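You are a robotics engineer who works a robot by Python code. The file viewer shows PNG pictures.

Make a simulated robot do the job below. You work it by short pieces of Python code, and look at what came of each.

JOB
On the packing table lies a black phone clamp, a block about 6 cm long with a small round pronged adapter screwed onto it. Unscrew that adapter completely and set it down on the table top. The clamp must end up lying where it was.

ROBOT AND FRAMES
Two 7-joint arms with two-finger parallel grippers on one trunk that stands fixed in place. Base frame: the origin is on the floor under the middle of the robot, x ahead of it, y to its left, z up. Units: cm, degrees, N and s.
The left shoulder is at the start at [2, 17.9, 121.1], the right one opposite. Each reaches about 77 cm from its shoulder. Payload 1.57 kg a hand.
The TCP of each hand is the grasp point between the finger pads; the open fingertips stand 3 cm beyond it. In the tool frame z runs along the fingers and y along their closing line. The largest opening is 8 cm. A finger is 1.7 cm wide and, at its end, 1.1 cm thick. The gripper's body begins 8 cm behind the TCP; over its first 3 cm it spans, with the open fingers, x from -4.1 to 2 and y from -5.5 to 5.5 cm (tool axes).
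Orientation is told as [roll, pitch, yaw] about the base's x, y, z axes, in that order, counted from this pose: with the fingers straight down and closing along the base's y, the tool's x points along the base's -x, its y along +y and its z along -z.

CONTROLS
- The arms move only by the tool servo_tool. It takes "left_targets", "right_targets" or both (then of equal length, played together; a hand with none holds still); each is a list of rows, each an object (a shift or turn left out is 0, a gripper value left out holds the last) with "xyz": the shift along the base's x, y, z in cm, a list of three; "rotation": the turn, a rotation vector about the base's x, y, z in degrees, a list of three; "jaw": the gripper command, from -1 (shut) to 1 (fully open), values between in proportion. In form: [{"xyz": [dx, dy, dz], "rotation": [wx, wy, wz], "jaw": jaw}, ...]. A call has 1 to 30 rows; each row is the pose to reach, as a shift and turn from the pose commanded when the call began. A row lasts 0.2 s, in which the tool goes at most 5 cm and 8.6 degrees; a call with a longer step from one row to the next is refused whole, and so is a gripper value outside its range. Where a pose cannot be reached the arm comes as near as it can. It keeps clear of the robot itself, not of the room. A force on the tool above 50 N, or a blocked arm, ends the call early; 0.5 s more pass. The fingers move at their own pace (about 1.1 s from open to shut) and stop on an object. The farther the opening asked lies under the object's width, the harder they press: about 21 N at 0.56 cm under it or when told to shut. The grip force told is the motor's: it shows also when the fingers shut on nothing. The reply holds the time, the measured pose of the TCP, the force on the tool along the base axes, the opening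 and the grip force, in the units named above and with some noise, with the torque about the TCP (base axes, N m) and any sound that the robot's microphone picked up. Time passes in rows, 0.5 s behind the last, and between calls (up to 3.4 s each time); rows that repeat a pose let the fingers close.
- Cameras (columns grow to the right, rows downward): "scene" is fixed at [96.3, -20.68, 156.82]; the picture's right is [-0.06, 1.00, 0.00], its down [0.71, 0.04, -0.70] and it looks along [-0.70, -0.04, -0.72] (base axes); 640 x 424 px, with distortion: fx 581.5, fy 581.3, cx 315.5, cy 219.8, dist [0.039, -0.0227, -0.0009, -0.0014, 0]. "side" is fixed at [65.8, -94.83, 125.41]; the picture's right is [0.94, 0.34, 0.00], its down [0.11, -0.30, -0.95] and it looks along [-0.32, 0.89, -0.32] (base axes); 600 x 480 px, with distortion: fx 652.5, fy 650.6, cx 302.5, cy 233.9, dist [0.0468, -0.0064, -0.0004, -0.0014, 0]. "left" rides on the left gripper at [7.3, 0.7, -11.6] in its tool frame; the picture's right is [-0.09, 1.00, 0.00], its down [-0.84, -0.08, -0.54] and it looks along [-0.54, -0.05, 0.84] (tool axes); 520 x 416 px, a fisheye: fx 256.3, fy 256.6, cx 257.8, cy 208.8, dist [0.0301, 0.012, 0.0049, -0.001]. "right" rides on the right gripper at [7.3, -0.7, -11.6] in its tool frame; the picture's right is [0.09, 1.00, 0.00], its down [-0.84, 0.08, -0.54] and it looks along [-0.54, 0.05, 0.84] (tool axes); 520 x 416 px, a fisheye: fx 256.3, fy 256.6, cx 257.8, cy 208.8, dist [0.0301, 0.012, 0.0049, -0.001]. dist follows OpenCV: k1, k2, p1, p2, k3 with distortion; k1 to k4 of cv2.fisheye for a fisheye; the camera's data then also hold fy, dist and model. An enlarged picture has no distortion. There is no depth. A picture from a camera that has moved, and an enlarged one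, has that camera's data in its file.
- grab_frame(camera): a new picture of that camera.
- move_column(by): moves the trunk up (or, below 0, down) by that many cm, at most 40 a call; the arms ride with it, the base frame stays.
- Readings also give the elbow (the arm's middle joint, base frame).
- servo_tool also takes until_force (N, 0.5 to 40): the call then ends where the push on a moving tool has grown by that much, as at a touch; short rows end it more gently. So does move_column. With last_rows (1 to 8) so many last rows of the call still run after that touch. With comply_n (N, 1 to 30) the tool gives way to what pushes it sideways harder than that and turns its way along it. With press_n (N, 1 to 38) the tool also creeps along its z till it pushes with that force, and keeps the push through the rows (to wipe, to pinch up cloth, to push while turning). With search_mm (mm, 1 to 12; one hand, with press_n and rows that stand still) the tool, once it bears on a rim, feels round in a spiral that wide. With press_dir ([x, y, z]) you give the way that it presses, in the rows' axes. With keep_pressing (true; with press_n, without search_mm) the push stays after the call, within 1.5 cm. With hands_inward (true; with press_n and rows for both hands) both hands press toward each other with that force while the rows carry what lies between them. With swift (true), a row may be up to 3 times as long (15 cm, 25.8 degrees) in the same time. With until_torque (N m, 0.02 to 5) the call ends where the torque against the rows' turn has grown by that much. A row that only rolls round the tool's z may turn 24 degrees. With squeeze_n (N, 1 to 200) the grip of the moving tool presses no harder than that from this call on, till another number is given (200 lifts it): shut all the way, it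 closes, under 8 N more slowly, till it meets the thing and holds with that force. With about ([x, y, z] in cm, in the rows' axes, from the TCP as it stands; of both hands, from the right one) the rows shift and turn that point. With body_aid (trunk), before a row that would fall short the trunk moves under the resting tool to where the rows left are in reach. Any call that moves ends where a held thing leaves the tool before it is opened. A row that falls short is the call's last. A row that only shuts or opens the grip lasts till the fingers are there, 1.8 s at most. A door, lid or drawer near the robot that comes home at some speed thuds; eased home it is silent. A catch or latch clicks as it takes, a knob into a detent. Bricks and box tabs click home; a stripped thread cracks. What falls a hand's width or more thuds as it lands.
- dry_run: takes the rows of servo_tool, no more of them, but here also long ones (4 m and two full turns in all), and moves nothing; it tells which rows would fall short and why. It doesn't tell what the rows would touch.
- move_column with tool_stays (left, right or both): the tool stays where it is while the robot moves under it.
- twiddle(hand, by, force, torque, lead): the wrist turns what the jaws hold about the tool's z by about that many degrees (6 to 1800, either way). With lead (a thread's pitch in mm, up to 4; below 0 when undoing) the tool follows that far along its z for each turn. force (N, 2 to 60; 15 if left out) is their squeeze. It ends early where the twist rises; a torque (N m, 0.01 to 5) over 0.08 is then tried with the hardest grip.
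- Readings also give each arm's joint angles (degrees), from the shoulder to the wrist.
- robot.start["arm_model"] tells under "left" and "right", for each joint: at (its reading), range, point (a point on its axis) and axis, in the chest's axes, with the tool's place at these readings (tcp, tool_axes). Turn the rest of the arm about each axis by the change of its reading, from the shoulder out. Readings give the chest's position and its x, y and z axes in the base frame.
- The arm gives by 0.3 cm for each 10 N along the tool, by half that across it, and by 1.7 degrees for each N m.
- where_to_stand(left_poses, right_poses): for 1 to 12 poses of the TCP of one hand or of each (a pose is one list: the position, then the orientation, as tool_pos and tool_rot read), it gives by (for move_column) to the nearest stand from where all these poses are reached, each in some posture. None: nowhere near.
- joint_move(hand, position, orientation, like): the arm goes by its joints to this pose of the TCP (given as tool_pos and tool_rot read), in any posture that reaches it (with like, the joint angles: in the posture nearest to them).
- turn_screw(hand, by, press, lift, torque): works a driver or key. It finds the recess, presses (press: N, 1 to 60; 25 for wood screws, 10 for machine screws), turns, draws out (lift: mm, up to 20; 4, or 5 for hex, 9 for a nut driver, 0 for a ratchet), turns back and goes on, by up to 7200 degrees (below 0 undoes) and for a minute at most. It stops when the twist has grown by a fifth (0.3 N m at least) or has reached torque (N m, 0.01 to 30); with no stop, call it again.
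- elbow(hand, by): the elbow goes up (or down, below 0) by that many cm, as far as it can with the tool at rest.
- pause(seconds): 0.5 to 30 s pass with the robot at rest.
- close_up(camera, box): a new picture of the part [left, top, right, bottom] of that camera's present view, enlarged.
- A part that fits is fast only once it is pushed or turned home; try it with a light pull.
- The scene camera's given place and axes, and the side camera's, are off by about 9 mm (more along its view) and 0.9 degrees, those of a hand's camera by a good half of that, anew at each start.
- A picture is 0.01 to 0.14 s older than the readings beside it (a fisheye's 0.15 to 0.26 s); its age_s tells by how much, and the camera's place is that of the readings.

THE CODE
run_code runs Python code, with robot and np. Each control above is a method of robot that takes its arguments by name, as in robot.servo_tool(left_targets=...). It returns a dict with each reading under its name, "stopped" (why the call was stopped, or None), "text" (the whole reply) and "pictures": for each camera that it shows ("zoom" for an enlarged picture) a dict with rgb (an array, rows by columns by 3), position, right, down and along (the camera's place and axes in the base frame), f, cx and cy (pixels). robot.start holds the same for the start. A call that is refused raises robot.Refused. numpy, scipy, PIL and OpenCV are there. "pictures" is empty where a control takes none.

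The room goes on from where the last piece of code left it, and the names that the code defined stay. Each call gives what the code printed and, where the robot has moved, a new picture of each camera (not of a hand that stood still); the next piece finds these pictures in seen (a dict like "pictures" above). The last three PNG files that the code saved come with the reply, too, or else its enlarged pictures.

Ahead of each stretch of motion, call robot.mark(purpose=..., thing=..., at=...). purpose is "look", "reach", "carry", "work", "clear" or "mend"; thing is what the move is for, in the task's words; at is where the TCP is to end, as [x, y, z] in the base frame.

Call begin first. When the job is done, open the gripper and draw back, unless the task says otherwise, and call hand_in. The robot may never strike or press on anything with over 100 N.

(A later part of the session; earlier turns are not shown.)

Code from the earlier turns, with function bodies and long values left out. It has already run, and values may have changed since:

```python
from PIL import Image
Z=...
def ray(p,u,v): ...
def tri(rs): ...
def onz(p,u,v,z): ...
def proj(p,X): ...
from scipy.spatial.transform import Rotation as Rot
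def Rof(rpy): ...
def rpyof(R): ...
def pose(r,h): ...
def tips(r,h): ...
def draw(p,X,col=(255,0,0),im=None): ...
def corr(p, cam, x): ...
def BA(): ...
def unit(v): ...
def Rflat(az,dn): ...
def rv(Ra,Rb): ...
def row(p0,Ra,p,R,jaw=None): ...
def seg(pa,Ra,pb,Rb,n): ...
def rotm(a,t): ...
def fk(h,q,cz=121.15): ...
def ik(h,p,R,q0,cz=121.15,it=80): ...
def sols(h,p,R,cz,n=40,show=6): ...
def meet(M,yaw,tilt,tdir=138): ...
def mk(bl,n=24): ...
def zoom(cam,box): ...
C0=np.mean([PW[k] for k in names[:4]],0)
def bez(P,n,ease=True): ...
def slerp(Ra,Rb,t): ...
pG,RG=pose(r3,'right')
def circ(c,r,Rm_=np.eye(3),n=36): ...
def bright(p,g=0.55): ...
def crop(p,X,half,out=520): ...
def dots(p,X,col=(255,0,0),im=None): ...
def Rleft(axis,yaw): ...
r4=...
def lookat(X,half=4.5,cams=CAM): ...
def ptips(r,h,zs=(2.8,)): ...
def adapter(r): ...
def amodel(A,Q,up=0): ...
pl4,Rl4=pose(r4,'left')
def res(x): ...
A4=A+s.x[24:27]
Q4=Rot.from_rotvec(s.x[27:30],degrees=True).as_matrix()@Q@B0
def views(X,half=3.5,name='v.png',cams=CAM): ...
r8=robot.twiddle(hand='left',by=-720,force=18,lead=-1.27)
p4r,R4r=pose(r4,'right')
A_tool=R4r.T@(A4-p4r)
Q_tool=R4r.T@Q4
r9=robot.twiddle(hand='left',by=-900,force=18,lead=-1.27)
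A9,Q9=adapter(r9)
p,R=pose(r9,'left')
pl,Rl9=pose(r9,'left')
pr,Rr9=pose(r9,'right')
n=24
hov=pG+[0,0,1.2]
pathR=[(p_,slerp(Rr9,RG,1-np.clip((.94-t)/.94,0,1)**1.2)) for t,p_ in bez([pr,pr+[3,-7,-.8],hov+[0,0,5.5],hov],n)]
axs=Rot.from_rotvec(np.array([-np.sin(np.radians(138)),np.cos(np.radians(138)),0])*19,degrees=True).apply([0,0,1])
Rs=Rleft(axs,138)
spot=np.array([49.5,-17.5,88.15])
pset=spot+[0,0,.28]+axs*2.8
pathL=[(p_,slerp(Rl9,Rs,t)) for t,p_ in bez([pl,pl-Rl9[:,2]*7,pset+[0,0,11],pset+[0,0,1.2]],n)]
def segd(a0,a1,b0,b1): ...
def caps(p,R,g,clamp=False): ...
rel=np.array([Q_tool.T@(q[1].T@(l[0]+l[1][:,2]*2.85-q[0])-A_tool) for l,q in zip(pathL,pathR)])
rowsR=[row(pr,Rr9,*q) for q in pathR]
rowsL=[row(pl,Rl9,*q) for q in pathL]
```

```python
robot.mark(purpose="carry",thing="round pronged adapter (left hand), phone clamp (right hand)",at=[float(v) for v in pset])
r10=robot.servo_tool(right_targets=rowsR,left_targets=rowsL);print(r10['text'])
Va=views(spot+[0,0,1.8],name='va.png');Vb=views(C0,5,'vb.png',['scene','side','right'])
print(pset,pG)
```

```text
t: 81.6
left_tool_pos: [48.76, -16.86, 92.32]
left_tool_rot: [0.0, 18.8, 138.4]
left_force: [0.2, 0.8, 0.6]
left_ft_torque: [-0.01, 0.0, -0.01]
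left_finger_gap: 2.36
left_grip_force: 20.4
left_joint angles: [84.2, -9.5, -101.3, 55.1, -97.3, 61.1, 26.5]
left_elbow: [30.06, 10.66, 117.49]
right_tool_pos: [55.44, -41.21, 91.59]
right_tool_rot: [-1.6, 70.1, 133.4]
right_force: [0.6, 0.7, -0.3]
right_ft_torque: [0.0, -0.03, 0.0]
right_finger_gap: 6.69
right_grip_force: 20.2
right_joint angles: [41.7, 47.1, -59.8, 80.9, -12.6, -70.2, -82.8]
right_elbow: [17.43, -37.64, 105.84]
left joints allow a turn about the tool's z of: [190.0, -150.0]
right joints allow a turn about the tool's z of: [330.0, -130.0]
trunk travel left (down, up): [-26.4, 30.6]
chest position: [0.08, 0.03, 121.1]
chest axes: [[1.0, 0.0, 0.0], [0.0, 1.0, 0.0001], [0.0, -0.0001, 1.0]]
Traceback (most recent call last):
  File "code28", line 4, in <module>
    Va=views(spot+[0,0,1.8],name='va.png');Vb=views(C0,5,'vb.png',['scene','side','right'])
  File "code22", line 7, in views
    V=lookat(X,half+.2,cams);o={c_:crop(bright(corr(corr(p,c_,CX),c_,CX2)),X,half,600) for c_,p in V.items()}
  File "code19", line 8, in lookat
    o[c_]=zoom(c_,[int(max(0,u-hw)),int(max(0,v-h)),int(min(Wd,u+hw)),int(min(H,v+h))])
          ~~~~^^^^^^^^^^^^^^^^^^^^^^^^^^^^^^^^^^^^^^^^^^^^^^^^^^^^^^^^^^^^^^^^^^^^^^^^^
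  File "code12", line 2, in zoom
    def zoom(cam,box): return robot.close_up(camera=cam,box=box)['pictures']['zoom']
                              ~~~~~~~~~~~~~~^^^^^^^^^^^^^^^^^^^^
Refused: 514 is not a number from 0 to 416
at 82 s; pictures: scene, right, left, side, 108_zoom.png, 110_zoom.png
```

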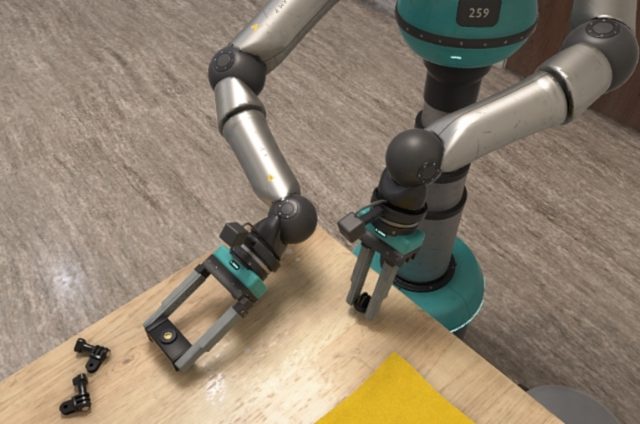

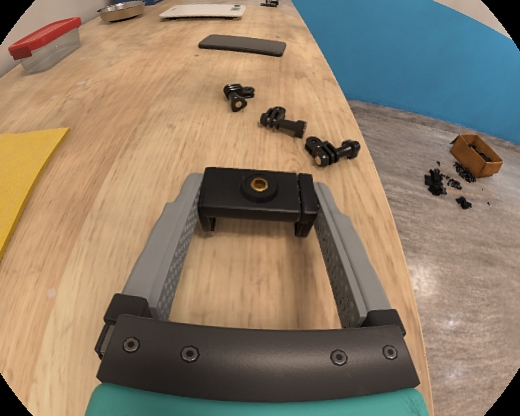

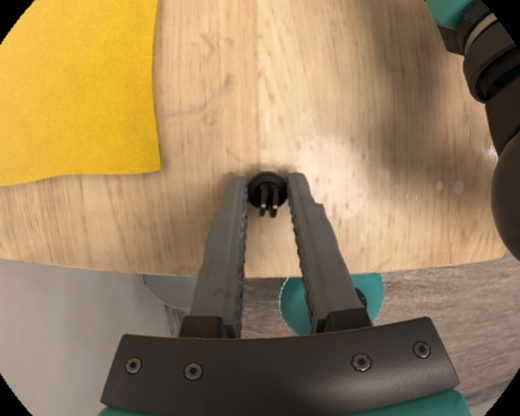

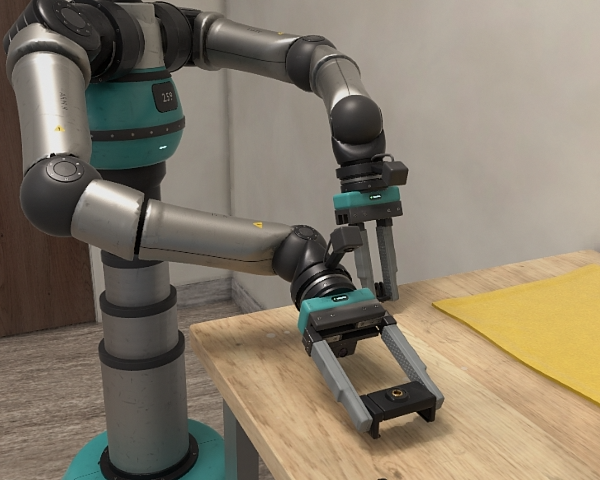

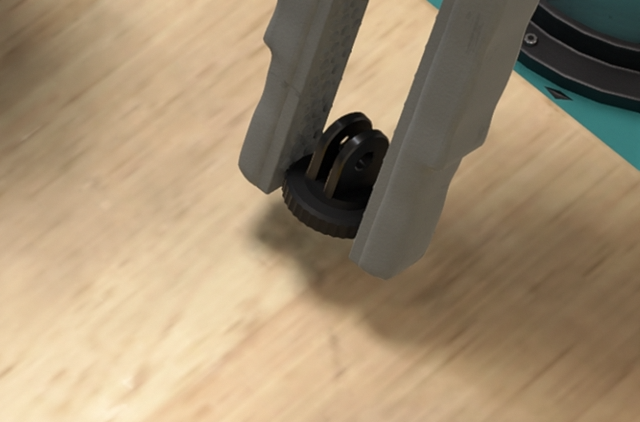

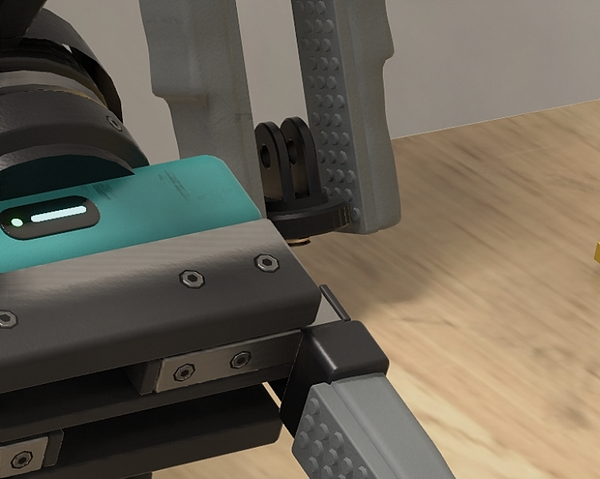

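```python
robot.mark(purpose="carry",thing="round pronged adapter",at=[float(v) for v in pset])
r11=robot.servo_tool(left_targets=[{'xyz':[0,0,-d_]} for d_ in (.35,.7,.9,1.05,1.15,1.25,1.35,1.45,1.55,1.65,1.75)],until_force=2);print(r11['text'])
Va=views(spot+[0,0,1.2],name='va.png',cams=['scene','side','left'])
```

```text
t: 83.8
left_tool_pos: [48.7, -16.91, 91.07]
left_tool_rot: [0.0, 18.8, 138.5]
left_force: [1.4, 0.3, 0.8]
left_ft_torque: [-0.02, 0.0, 0.02]
left_finger_gap: 2.36
left_grip_force: 20.7
left_joint angles: [82.8, -10.0, -102.0, 54.0, -97.9, 60.1, 26.4]
left_elbow: [29.85, 10.23, 116.71]
right_tool_pos: [55.43, -41.18, 91.58]
right_tool_rot: [-1.6, 70.1, 133.5]
right_force: [0.5, 0.0, -0.9]
right_ft_torque: [-0.03, 0.0, 0.02]
right_finger_gap: 6.69
right_grip_force: 20.5
right_joint angles: [41.7, 47.1, -59.8, 81.0, -12.6, -70.3, -82.9]
right_elbow: [17.36, -37.53, 105.86]
left joints allow a turn about the tool's z of: [190.0, -150.0]
trunk travel left (down, up): [-26.4, 30.6]
chest position: [0.08, 0.04, 121.09]
chest axes: [[1.0, 0.0, 0.0], [0.0, 1.0, 0.0], [0.0, 0.0, 1.0]]
stopped in row 8 (left hand): the force on the tool changed by as much as was asked; the commanded pose now lies on the row's line, as far along as the tool got
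at 84 s; pictures: scene, left, side, va.png
```

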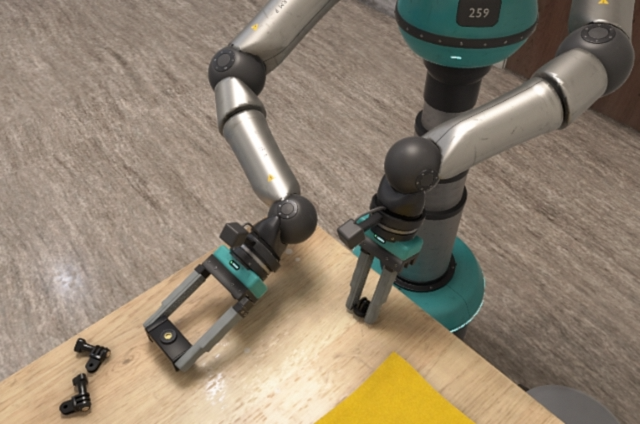

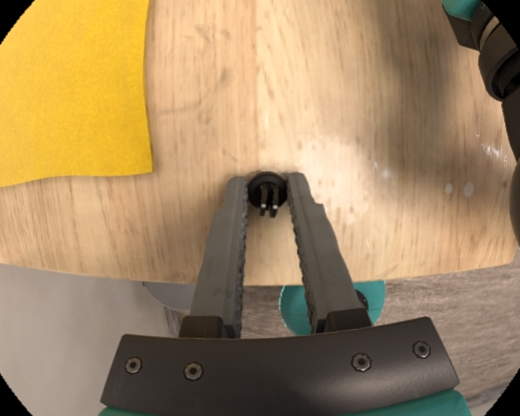

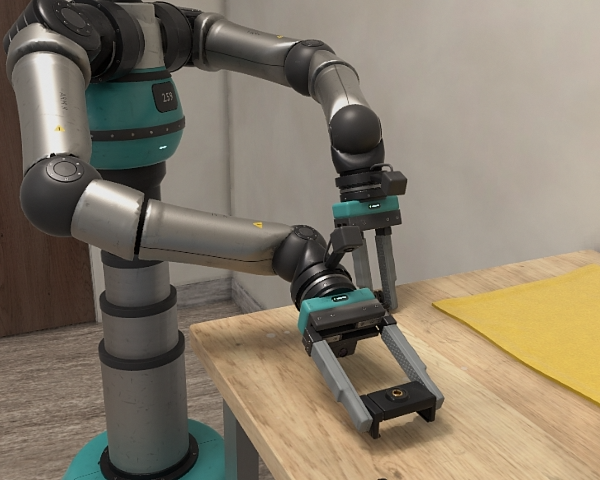

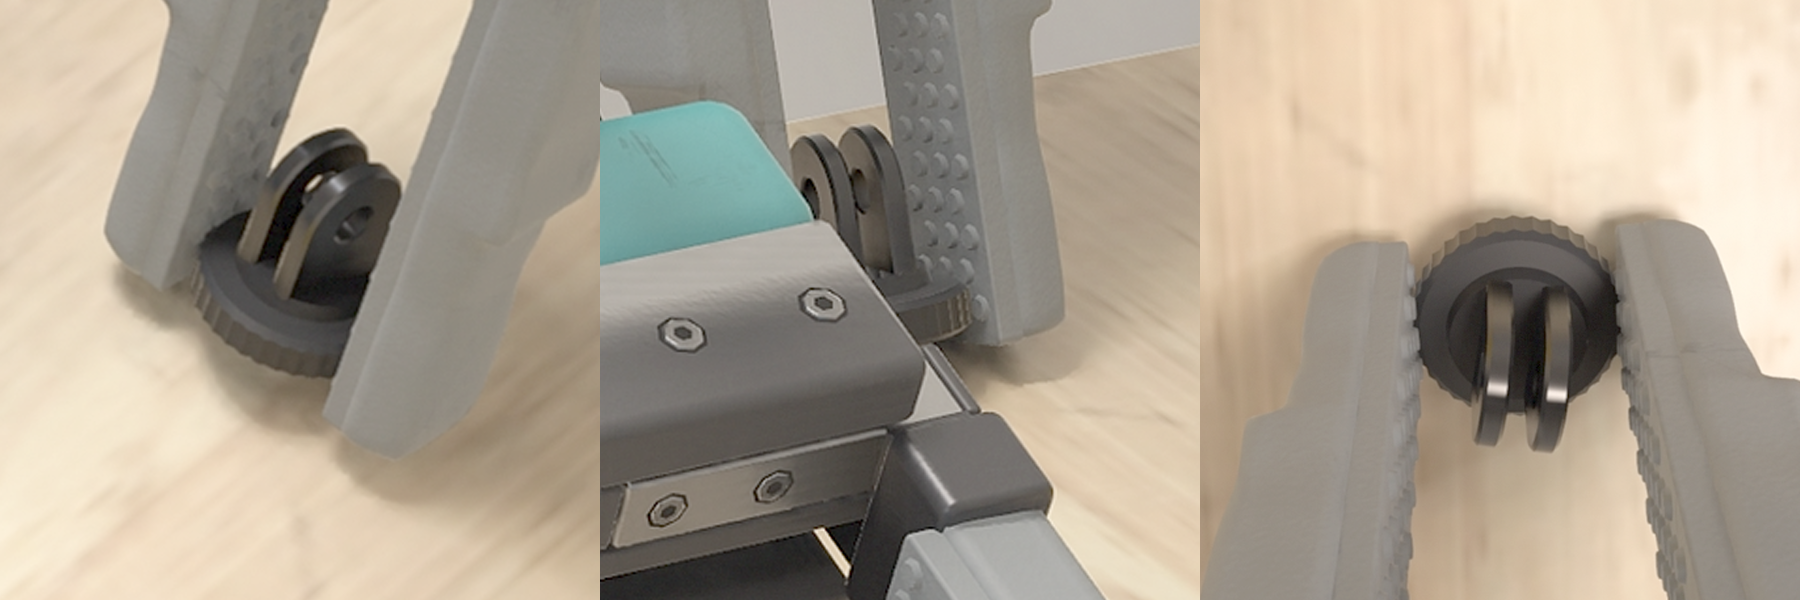

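```python
p,R=pose(r11,'left');pend=p-R[:,2]*13+[0,2,0]
robot.mark(purpose="clear",thing="round pronged adapter",at=[float(v) for v in pend])
rows=[{'jaw':0.05}]+[row(p,R,p_,R) for t,p_ in bez([p,p-R[:,2]*8,pend],9)]
r12=robot.servo_tool(left_targets=rows);print(r12['stopped'],r12['left_tool_pos'],r12['left_finger_gap'],[l for l in r12['text'].split('\n') if 'sound' in l])
Va=views(spot+[0,0,1.2],name='va.png',cams=['scene','side','left'])
p,R=pose(r12,'right')
robot.mark(purpose="carry",thing="phone clamp",at=[float(v) for v in pG])
rows=[row(p,R,pG+[0,0,h_],RG) for h_ in (.85,.5,.3,.15,.05,-.05,-.15,-.25,-.35)]
r13=robot.servo_tool(right_targets=rows,until_force=2);print(r13['text'])
Vb=views(C0-[0,0,1],5,'vb.png',['scene','side','right']);print(pG)
```

```text
None [45.78, -11.97, 103.31] 4.15 []
t: 88.5
left_tool_pos: [45.78, -12.0, 103.27]
left_tool_rot: [0.0, 18.9, 138.0]
left_force: [-0.4, -0.6, 0.6]
left_ft_torque: [0.02, -0.02, 0.02]
left_finger_gap: 4.15
left_grip_force: 0.1
left_joint angles: [97.2, 5.2, -95.4, 80.9, -92.9, 70.8, 35.2]
left_elbow: [31.13, 17.73, 124.29]
right_tool_pos: [55.37, -41.17, 90.42]
right_tool_rot: [-1.5, 70.2, 133.6]
right_force: [-0.4, -0.6, 0.6]
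right_ft_torque: [-0.02, 0.01, 0.03]
right_finger_gap: 6.69
right_grip_force: 20.4
right_joint angles: [41.1, 46.0, -60.2, 78.9, -13.8, -69.1, -81.6]
right_elbow: [17.52, -37.05, 105.24]
right joints allow a turn about the tool's z of: [330.0, -130.0]
trunk travel left (down, up): [-26.4, 30.6]
chest position: [0.07, 0.05, 121.09]
chest axes: [[1.0, 0.0, 0.0001], [0.0, 1.0, -0.0001], [-0.0001, 0.0001, 1.0]]
stopped in row 8 (right hand): the force on the tool changed by as much as was asked; the commanded pose now lies on the row's line, as far along as the tool got
[ 55.52 -41.21  90.35]
at 88 s; pictures: scene, right, left, side, va.png, vb.png
```

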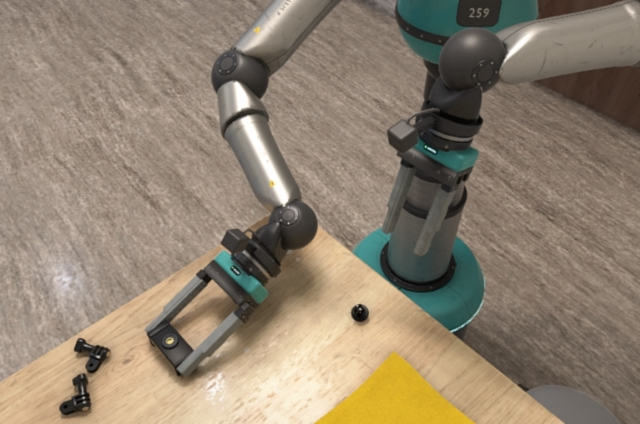

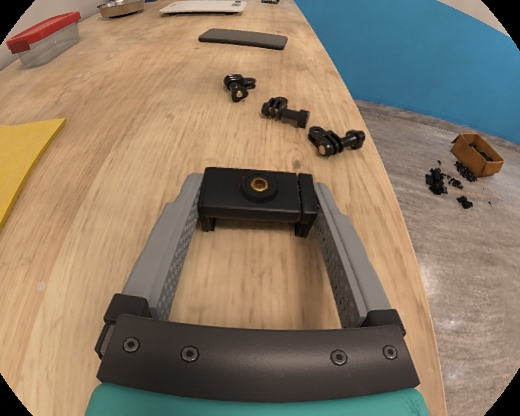

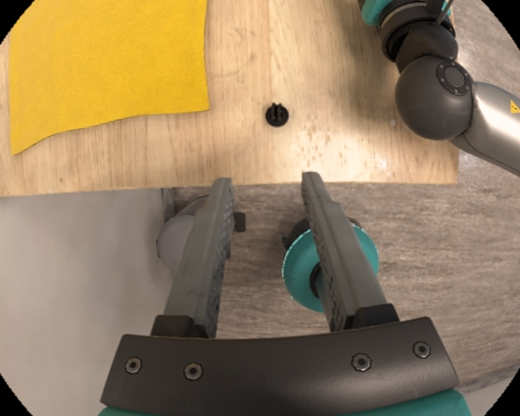

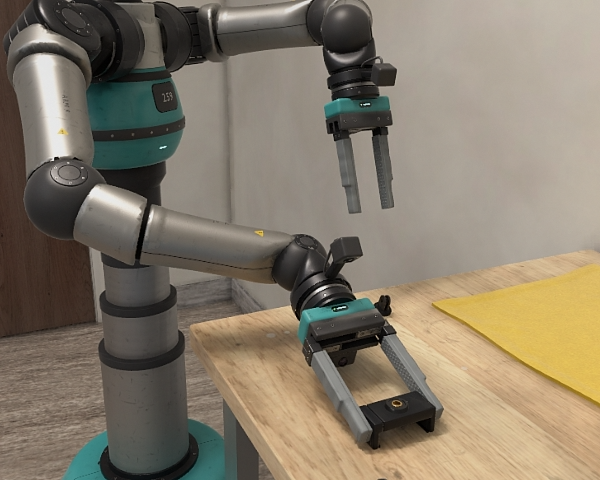

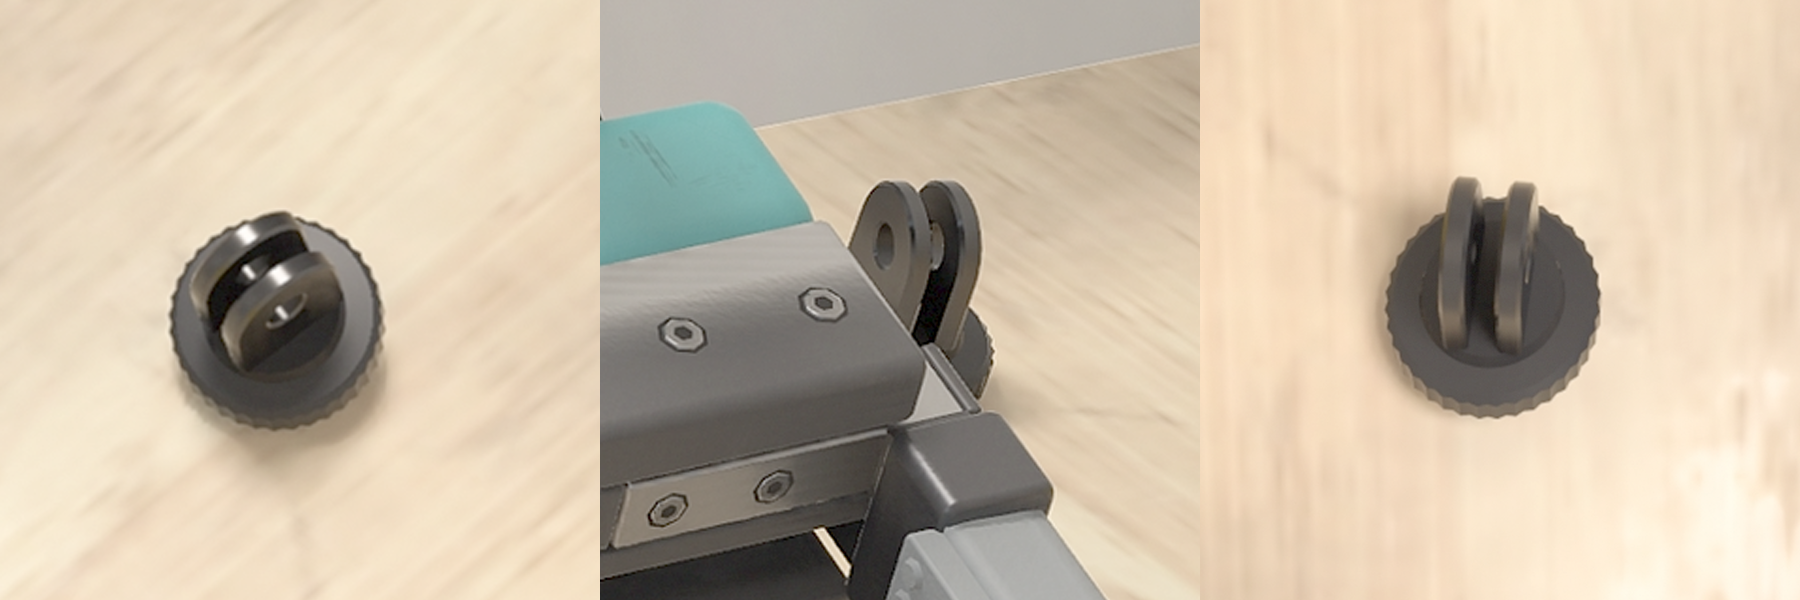

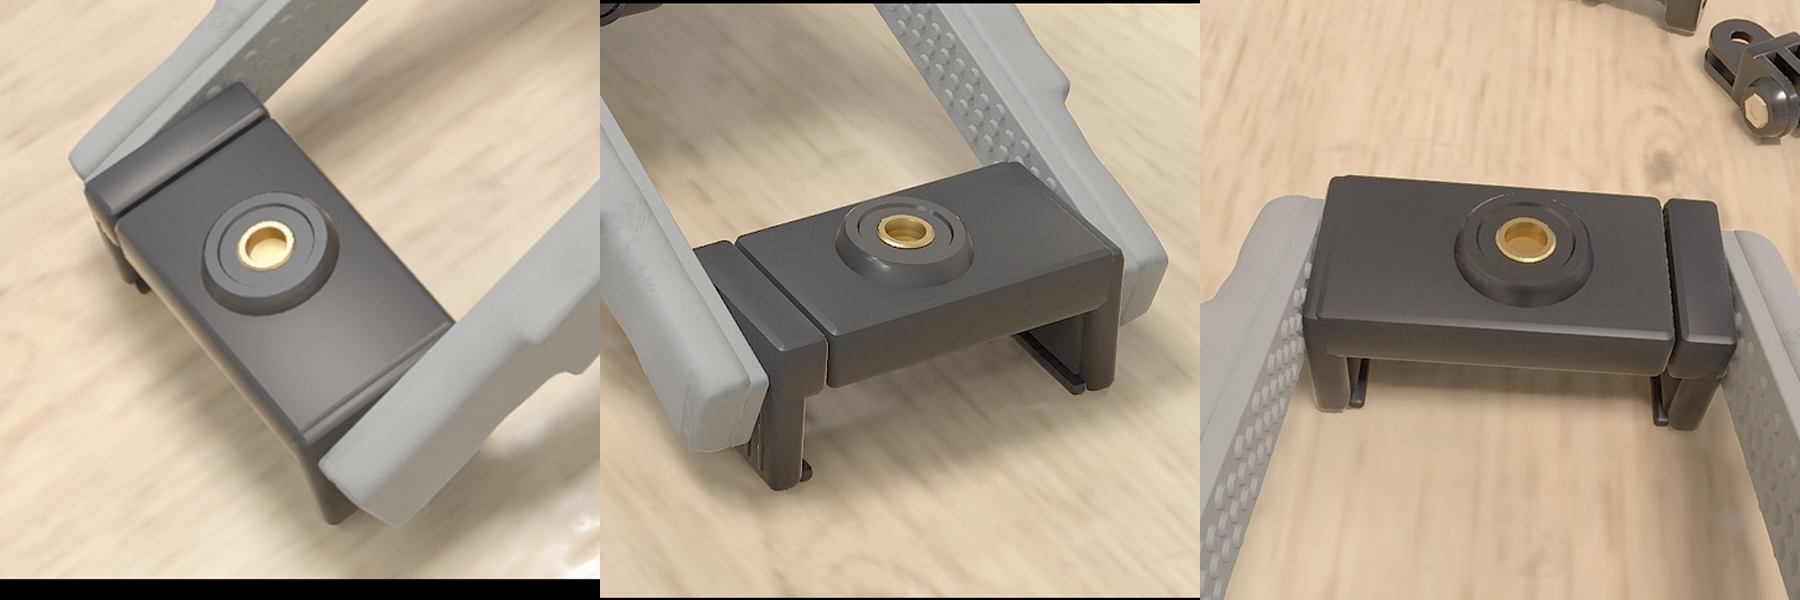

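```python
p,R=pose(r13,'right');pend=p-R[:,2]*7+[0,0,9]
rows=[{'jaw':1}]+[row(p,R,p_,R) for t,p_ in bez([p,p-R[:,2]*4+[0,0,2],pend],10)]
dr=robot.dry_run(right_targets=rows)['text'];print(dr)
if 'every row' in dr:
    robot.mark(purpose="clear",thing="phone clamp",at=[float(v) for v in pend])
    r14=robot.servo_tool(right_targets=rows);print(r14['text'])
    f1=zoom("scene",[130,305,220,385]);f2=zoom("side",[345,365,450,460])
    Image.fromarray(np.hstack([Z['scene']['rgb'],f1['rgb']])).save('f1.png');Image.fromarray(np.hstack([Z['side']['rgb'],f2['rgb']])).save('f2.png')
    Va=views(spot+[0,0,1.2],name='va.png',cams=['scene','side','left'])
```

```text
every row is in reach
t: 91.2
left_tool_pos: [45.78, -12.01, 103.27]
left_tool_rot: [0.0, 18.9, 138.0]
left_force: [-0.8, -0.5, 0.7]
left_ft_torque: [0.0, -0.01, -0.04]
left_finger_gap: 4.15
left_grip_force: 0.1
left_joint angles: [97.2, 5.2, -95.4, 80.8, -92.9, 70.8, 35.2]
left_elbow: [31.13, 17.73, 124.29]
right_tool_pos: [50.98, -36.61, 101.76]
right_tool_rot: [-1.4, 70.1, 133.8]
right_force: [-0.6, -0.6, 0.3]
right_ft_torque: [-0.05, 0.0, 0.03]
right_finger_gap: 8.02
right_grip_force: 0.0
right_joint angles: [44.0, 54.5, -55.4, 108.8, -5.3, -91.4, -92.1]
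right_elbow: [16.22, -40.26, 108.72]
right joints allow a turn about the tool's z of: [280.0, -120.0]
trunk travel left (down, up): [-26.4, 30.6]
chest position: [0.07, 0.04, 121.1]
chest axes: [[1.0, 0.0, 0.0001], [0.0, 1.0, 0.0], [-0.0001, 0.0, 1.0]]
at 91 s; pictures: scene, right, side, f1.png, f2.png, va.png
```

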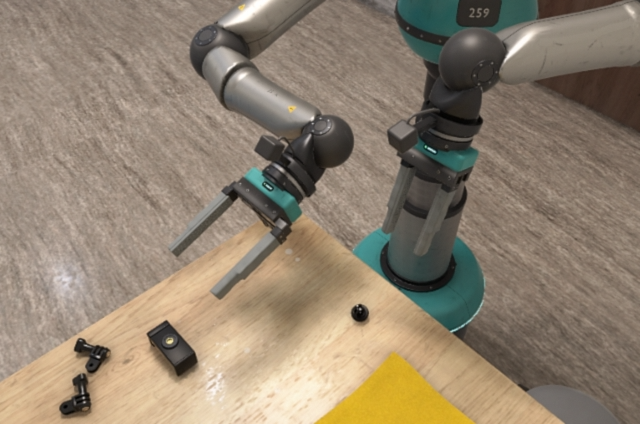

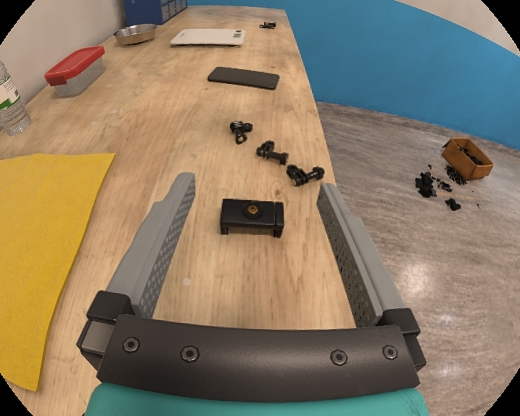

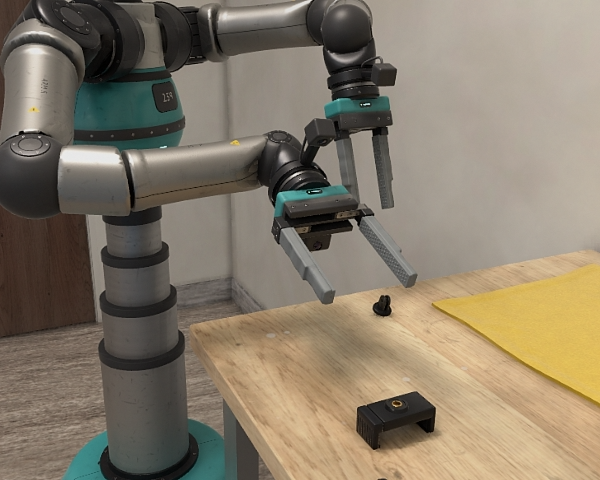

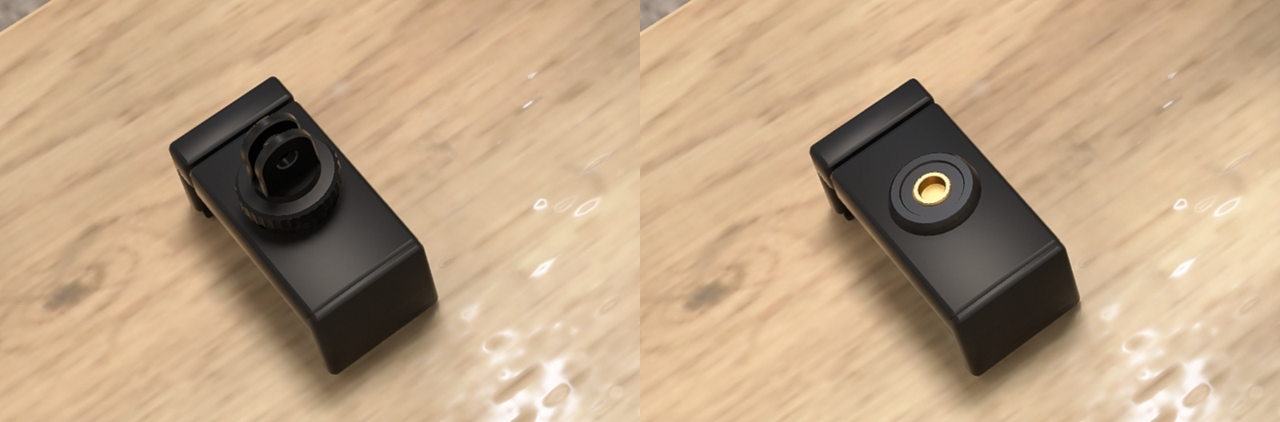

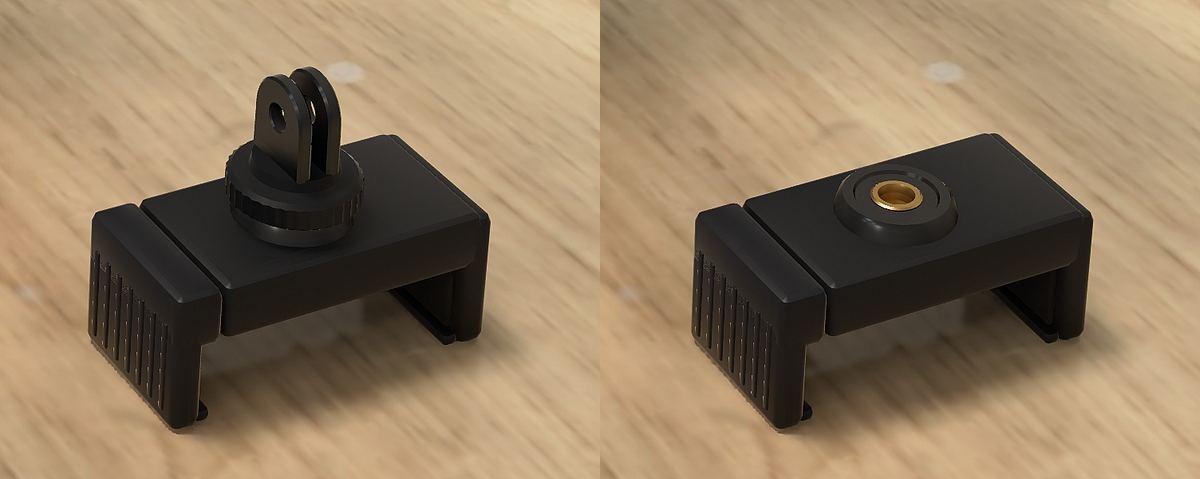

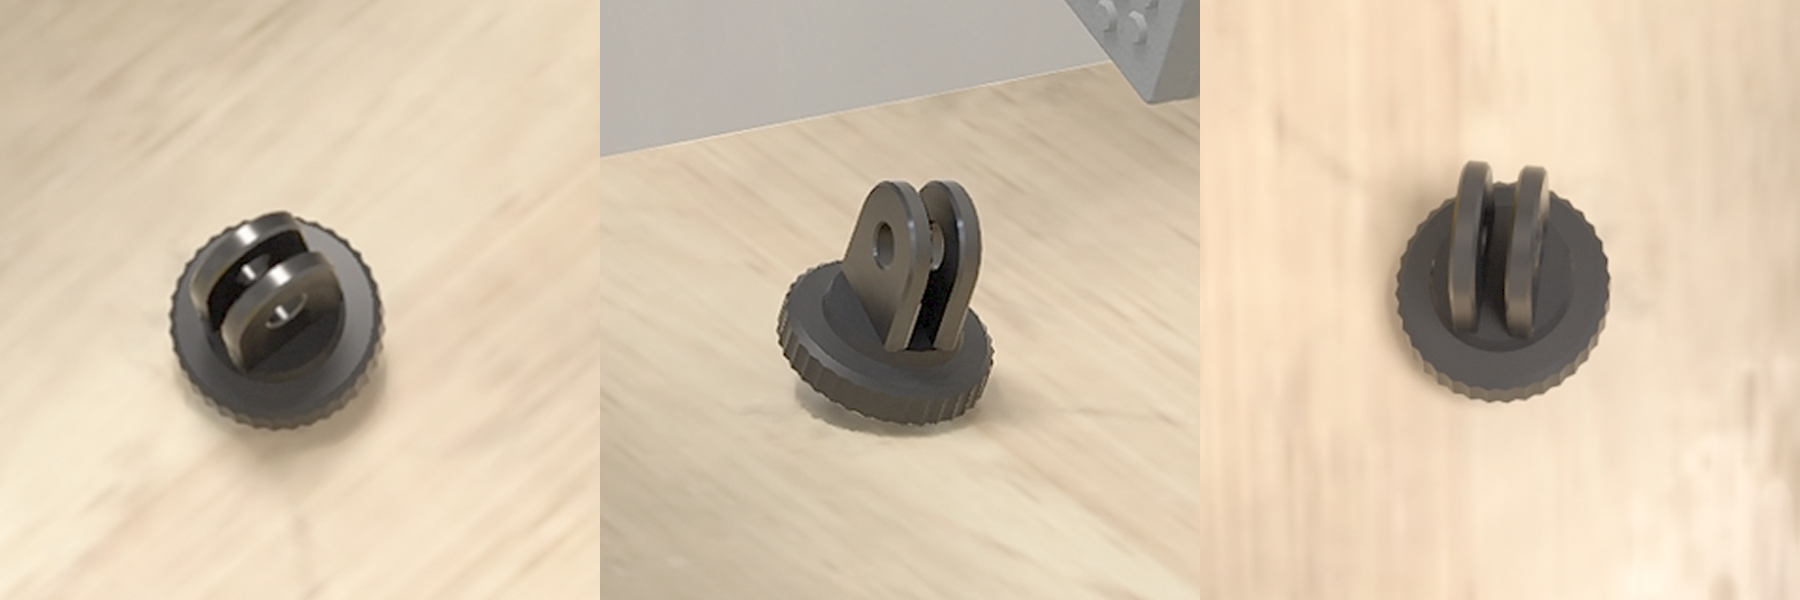

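Request:
hand_in()

```text
Handed in.
```

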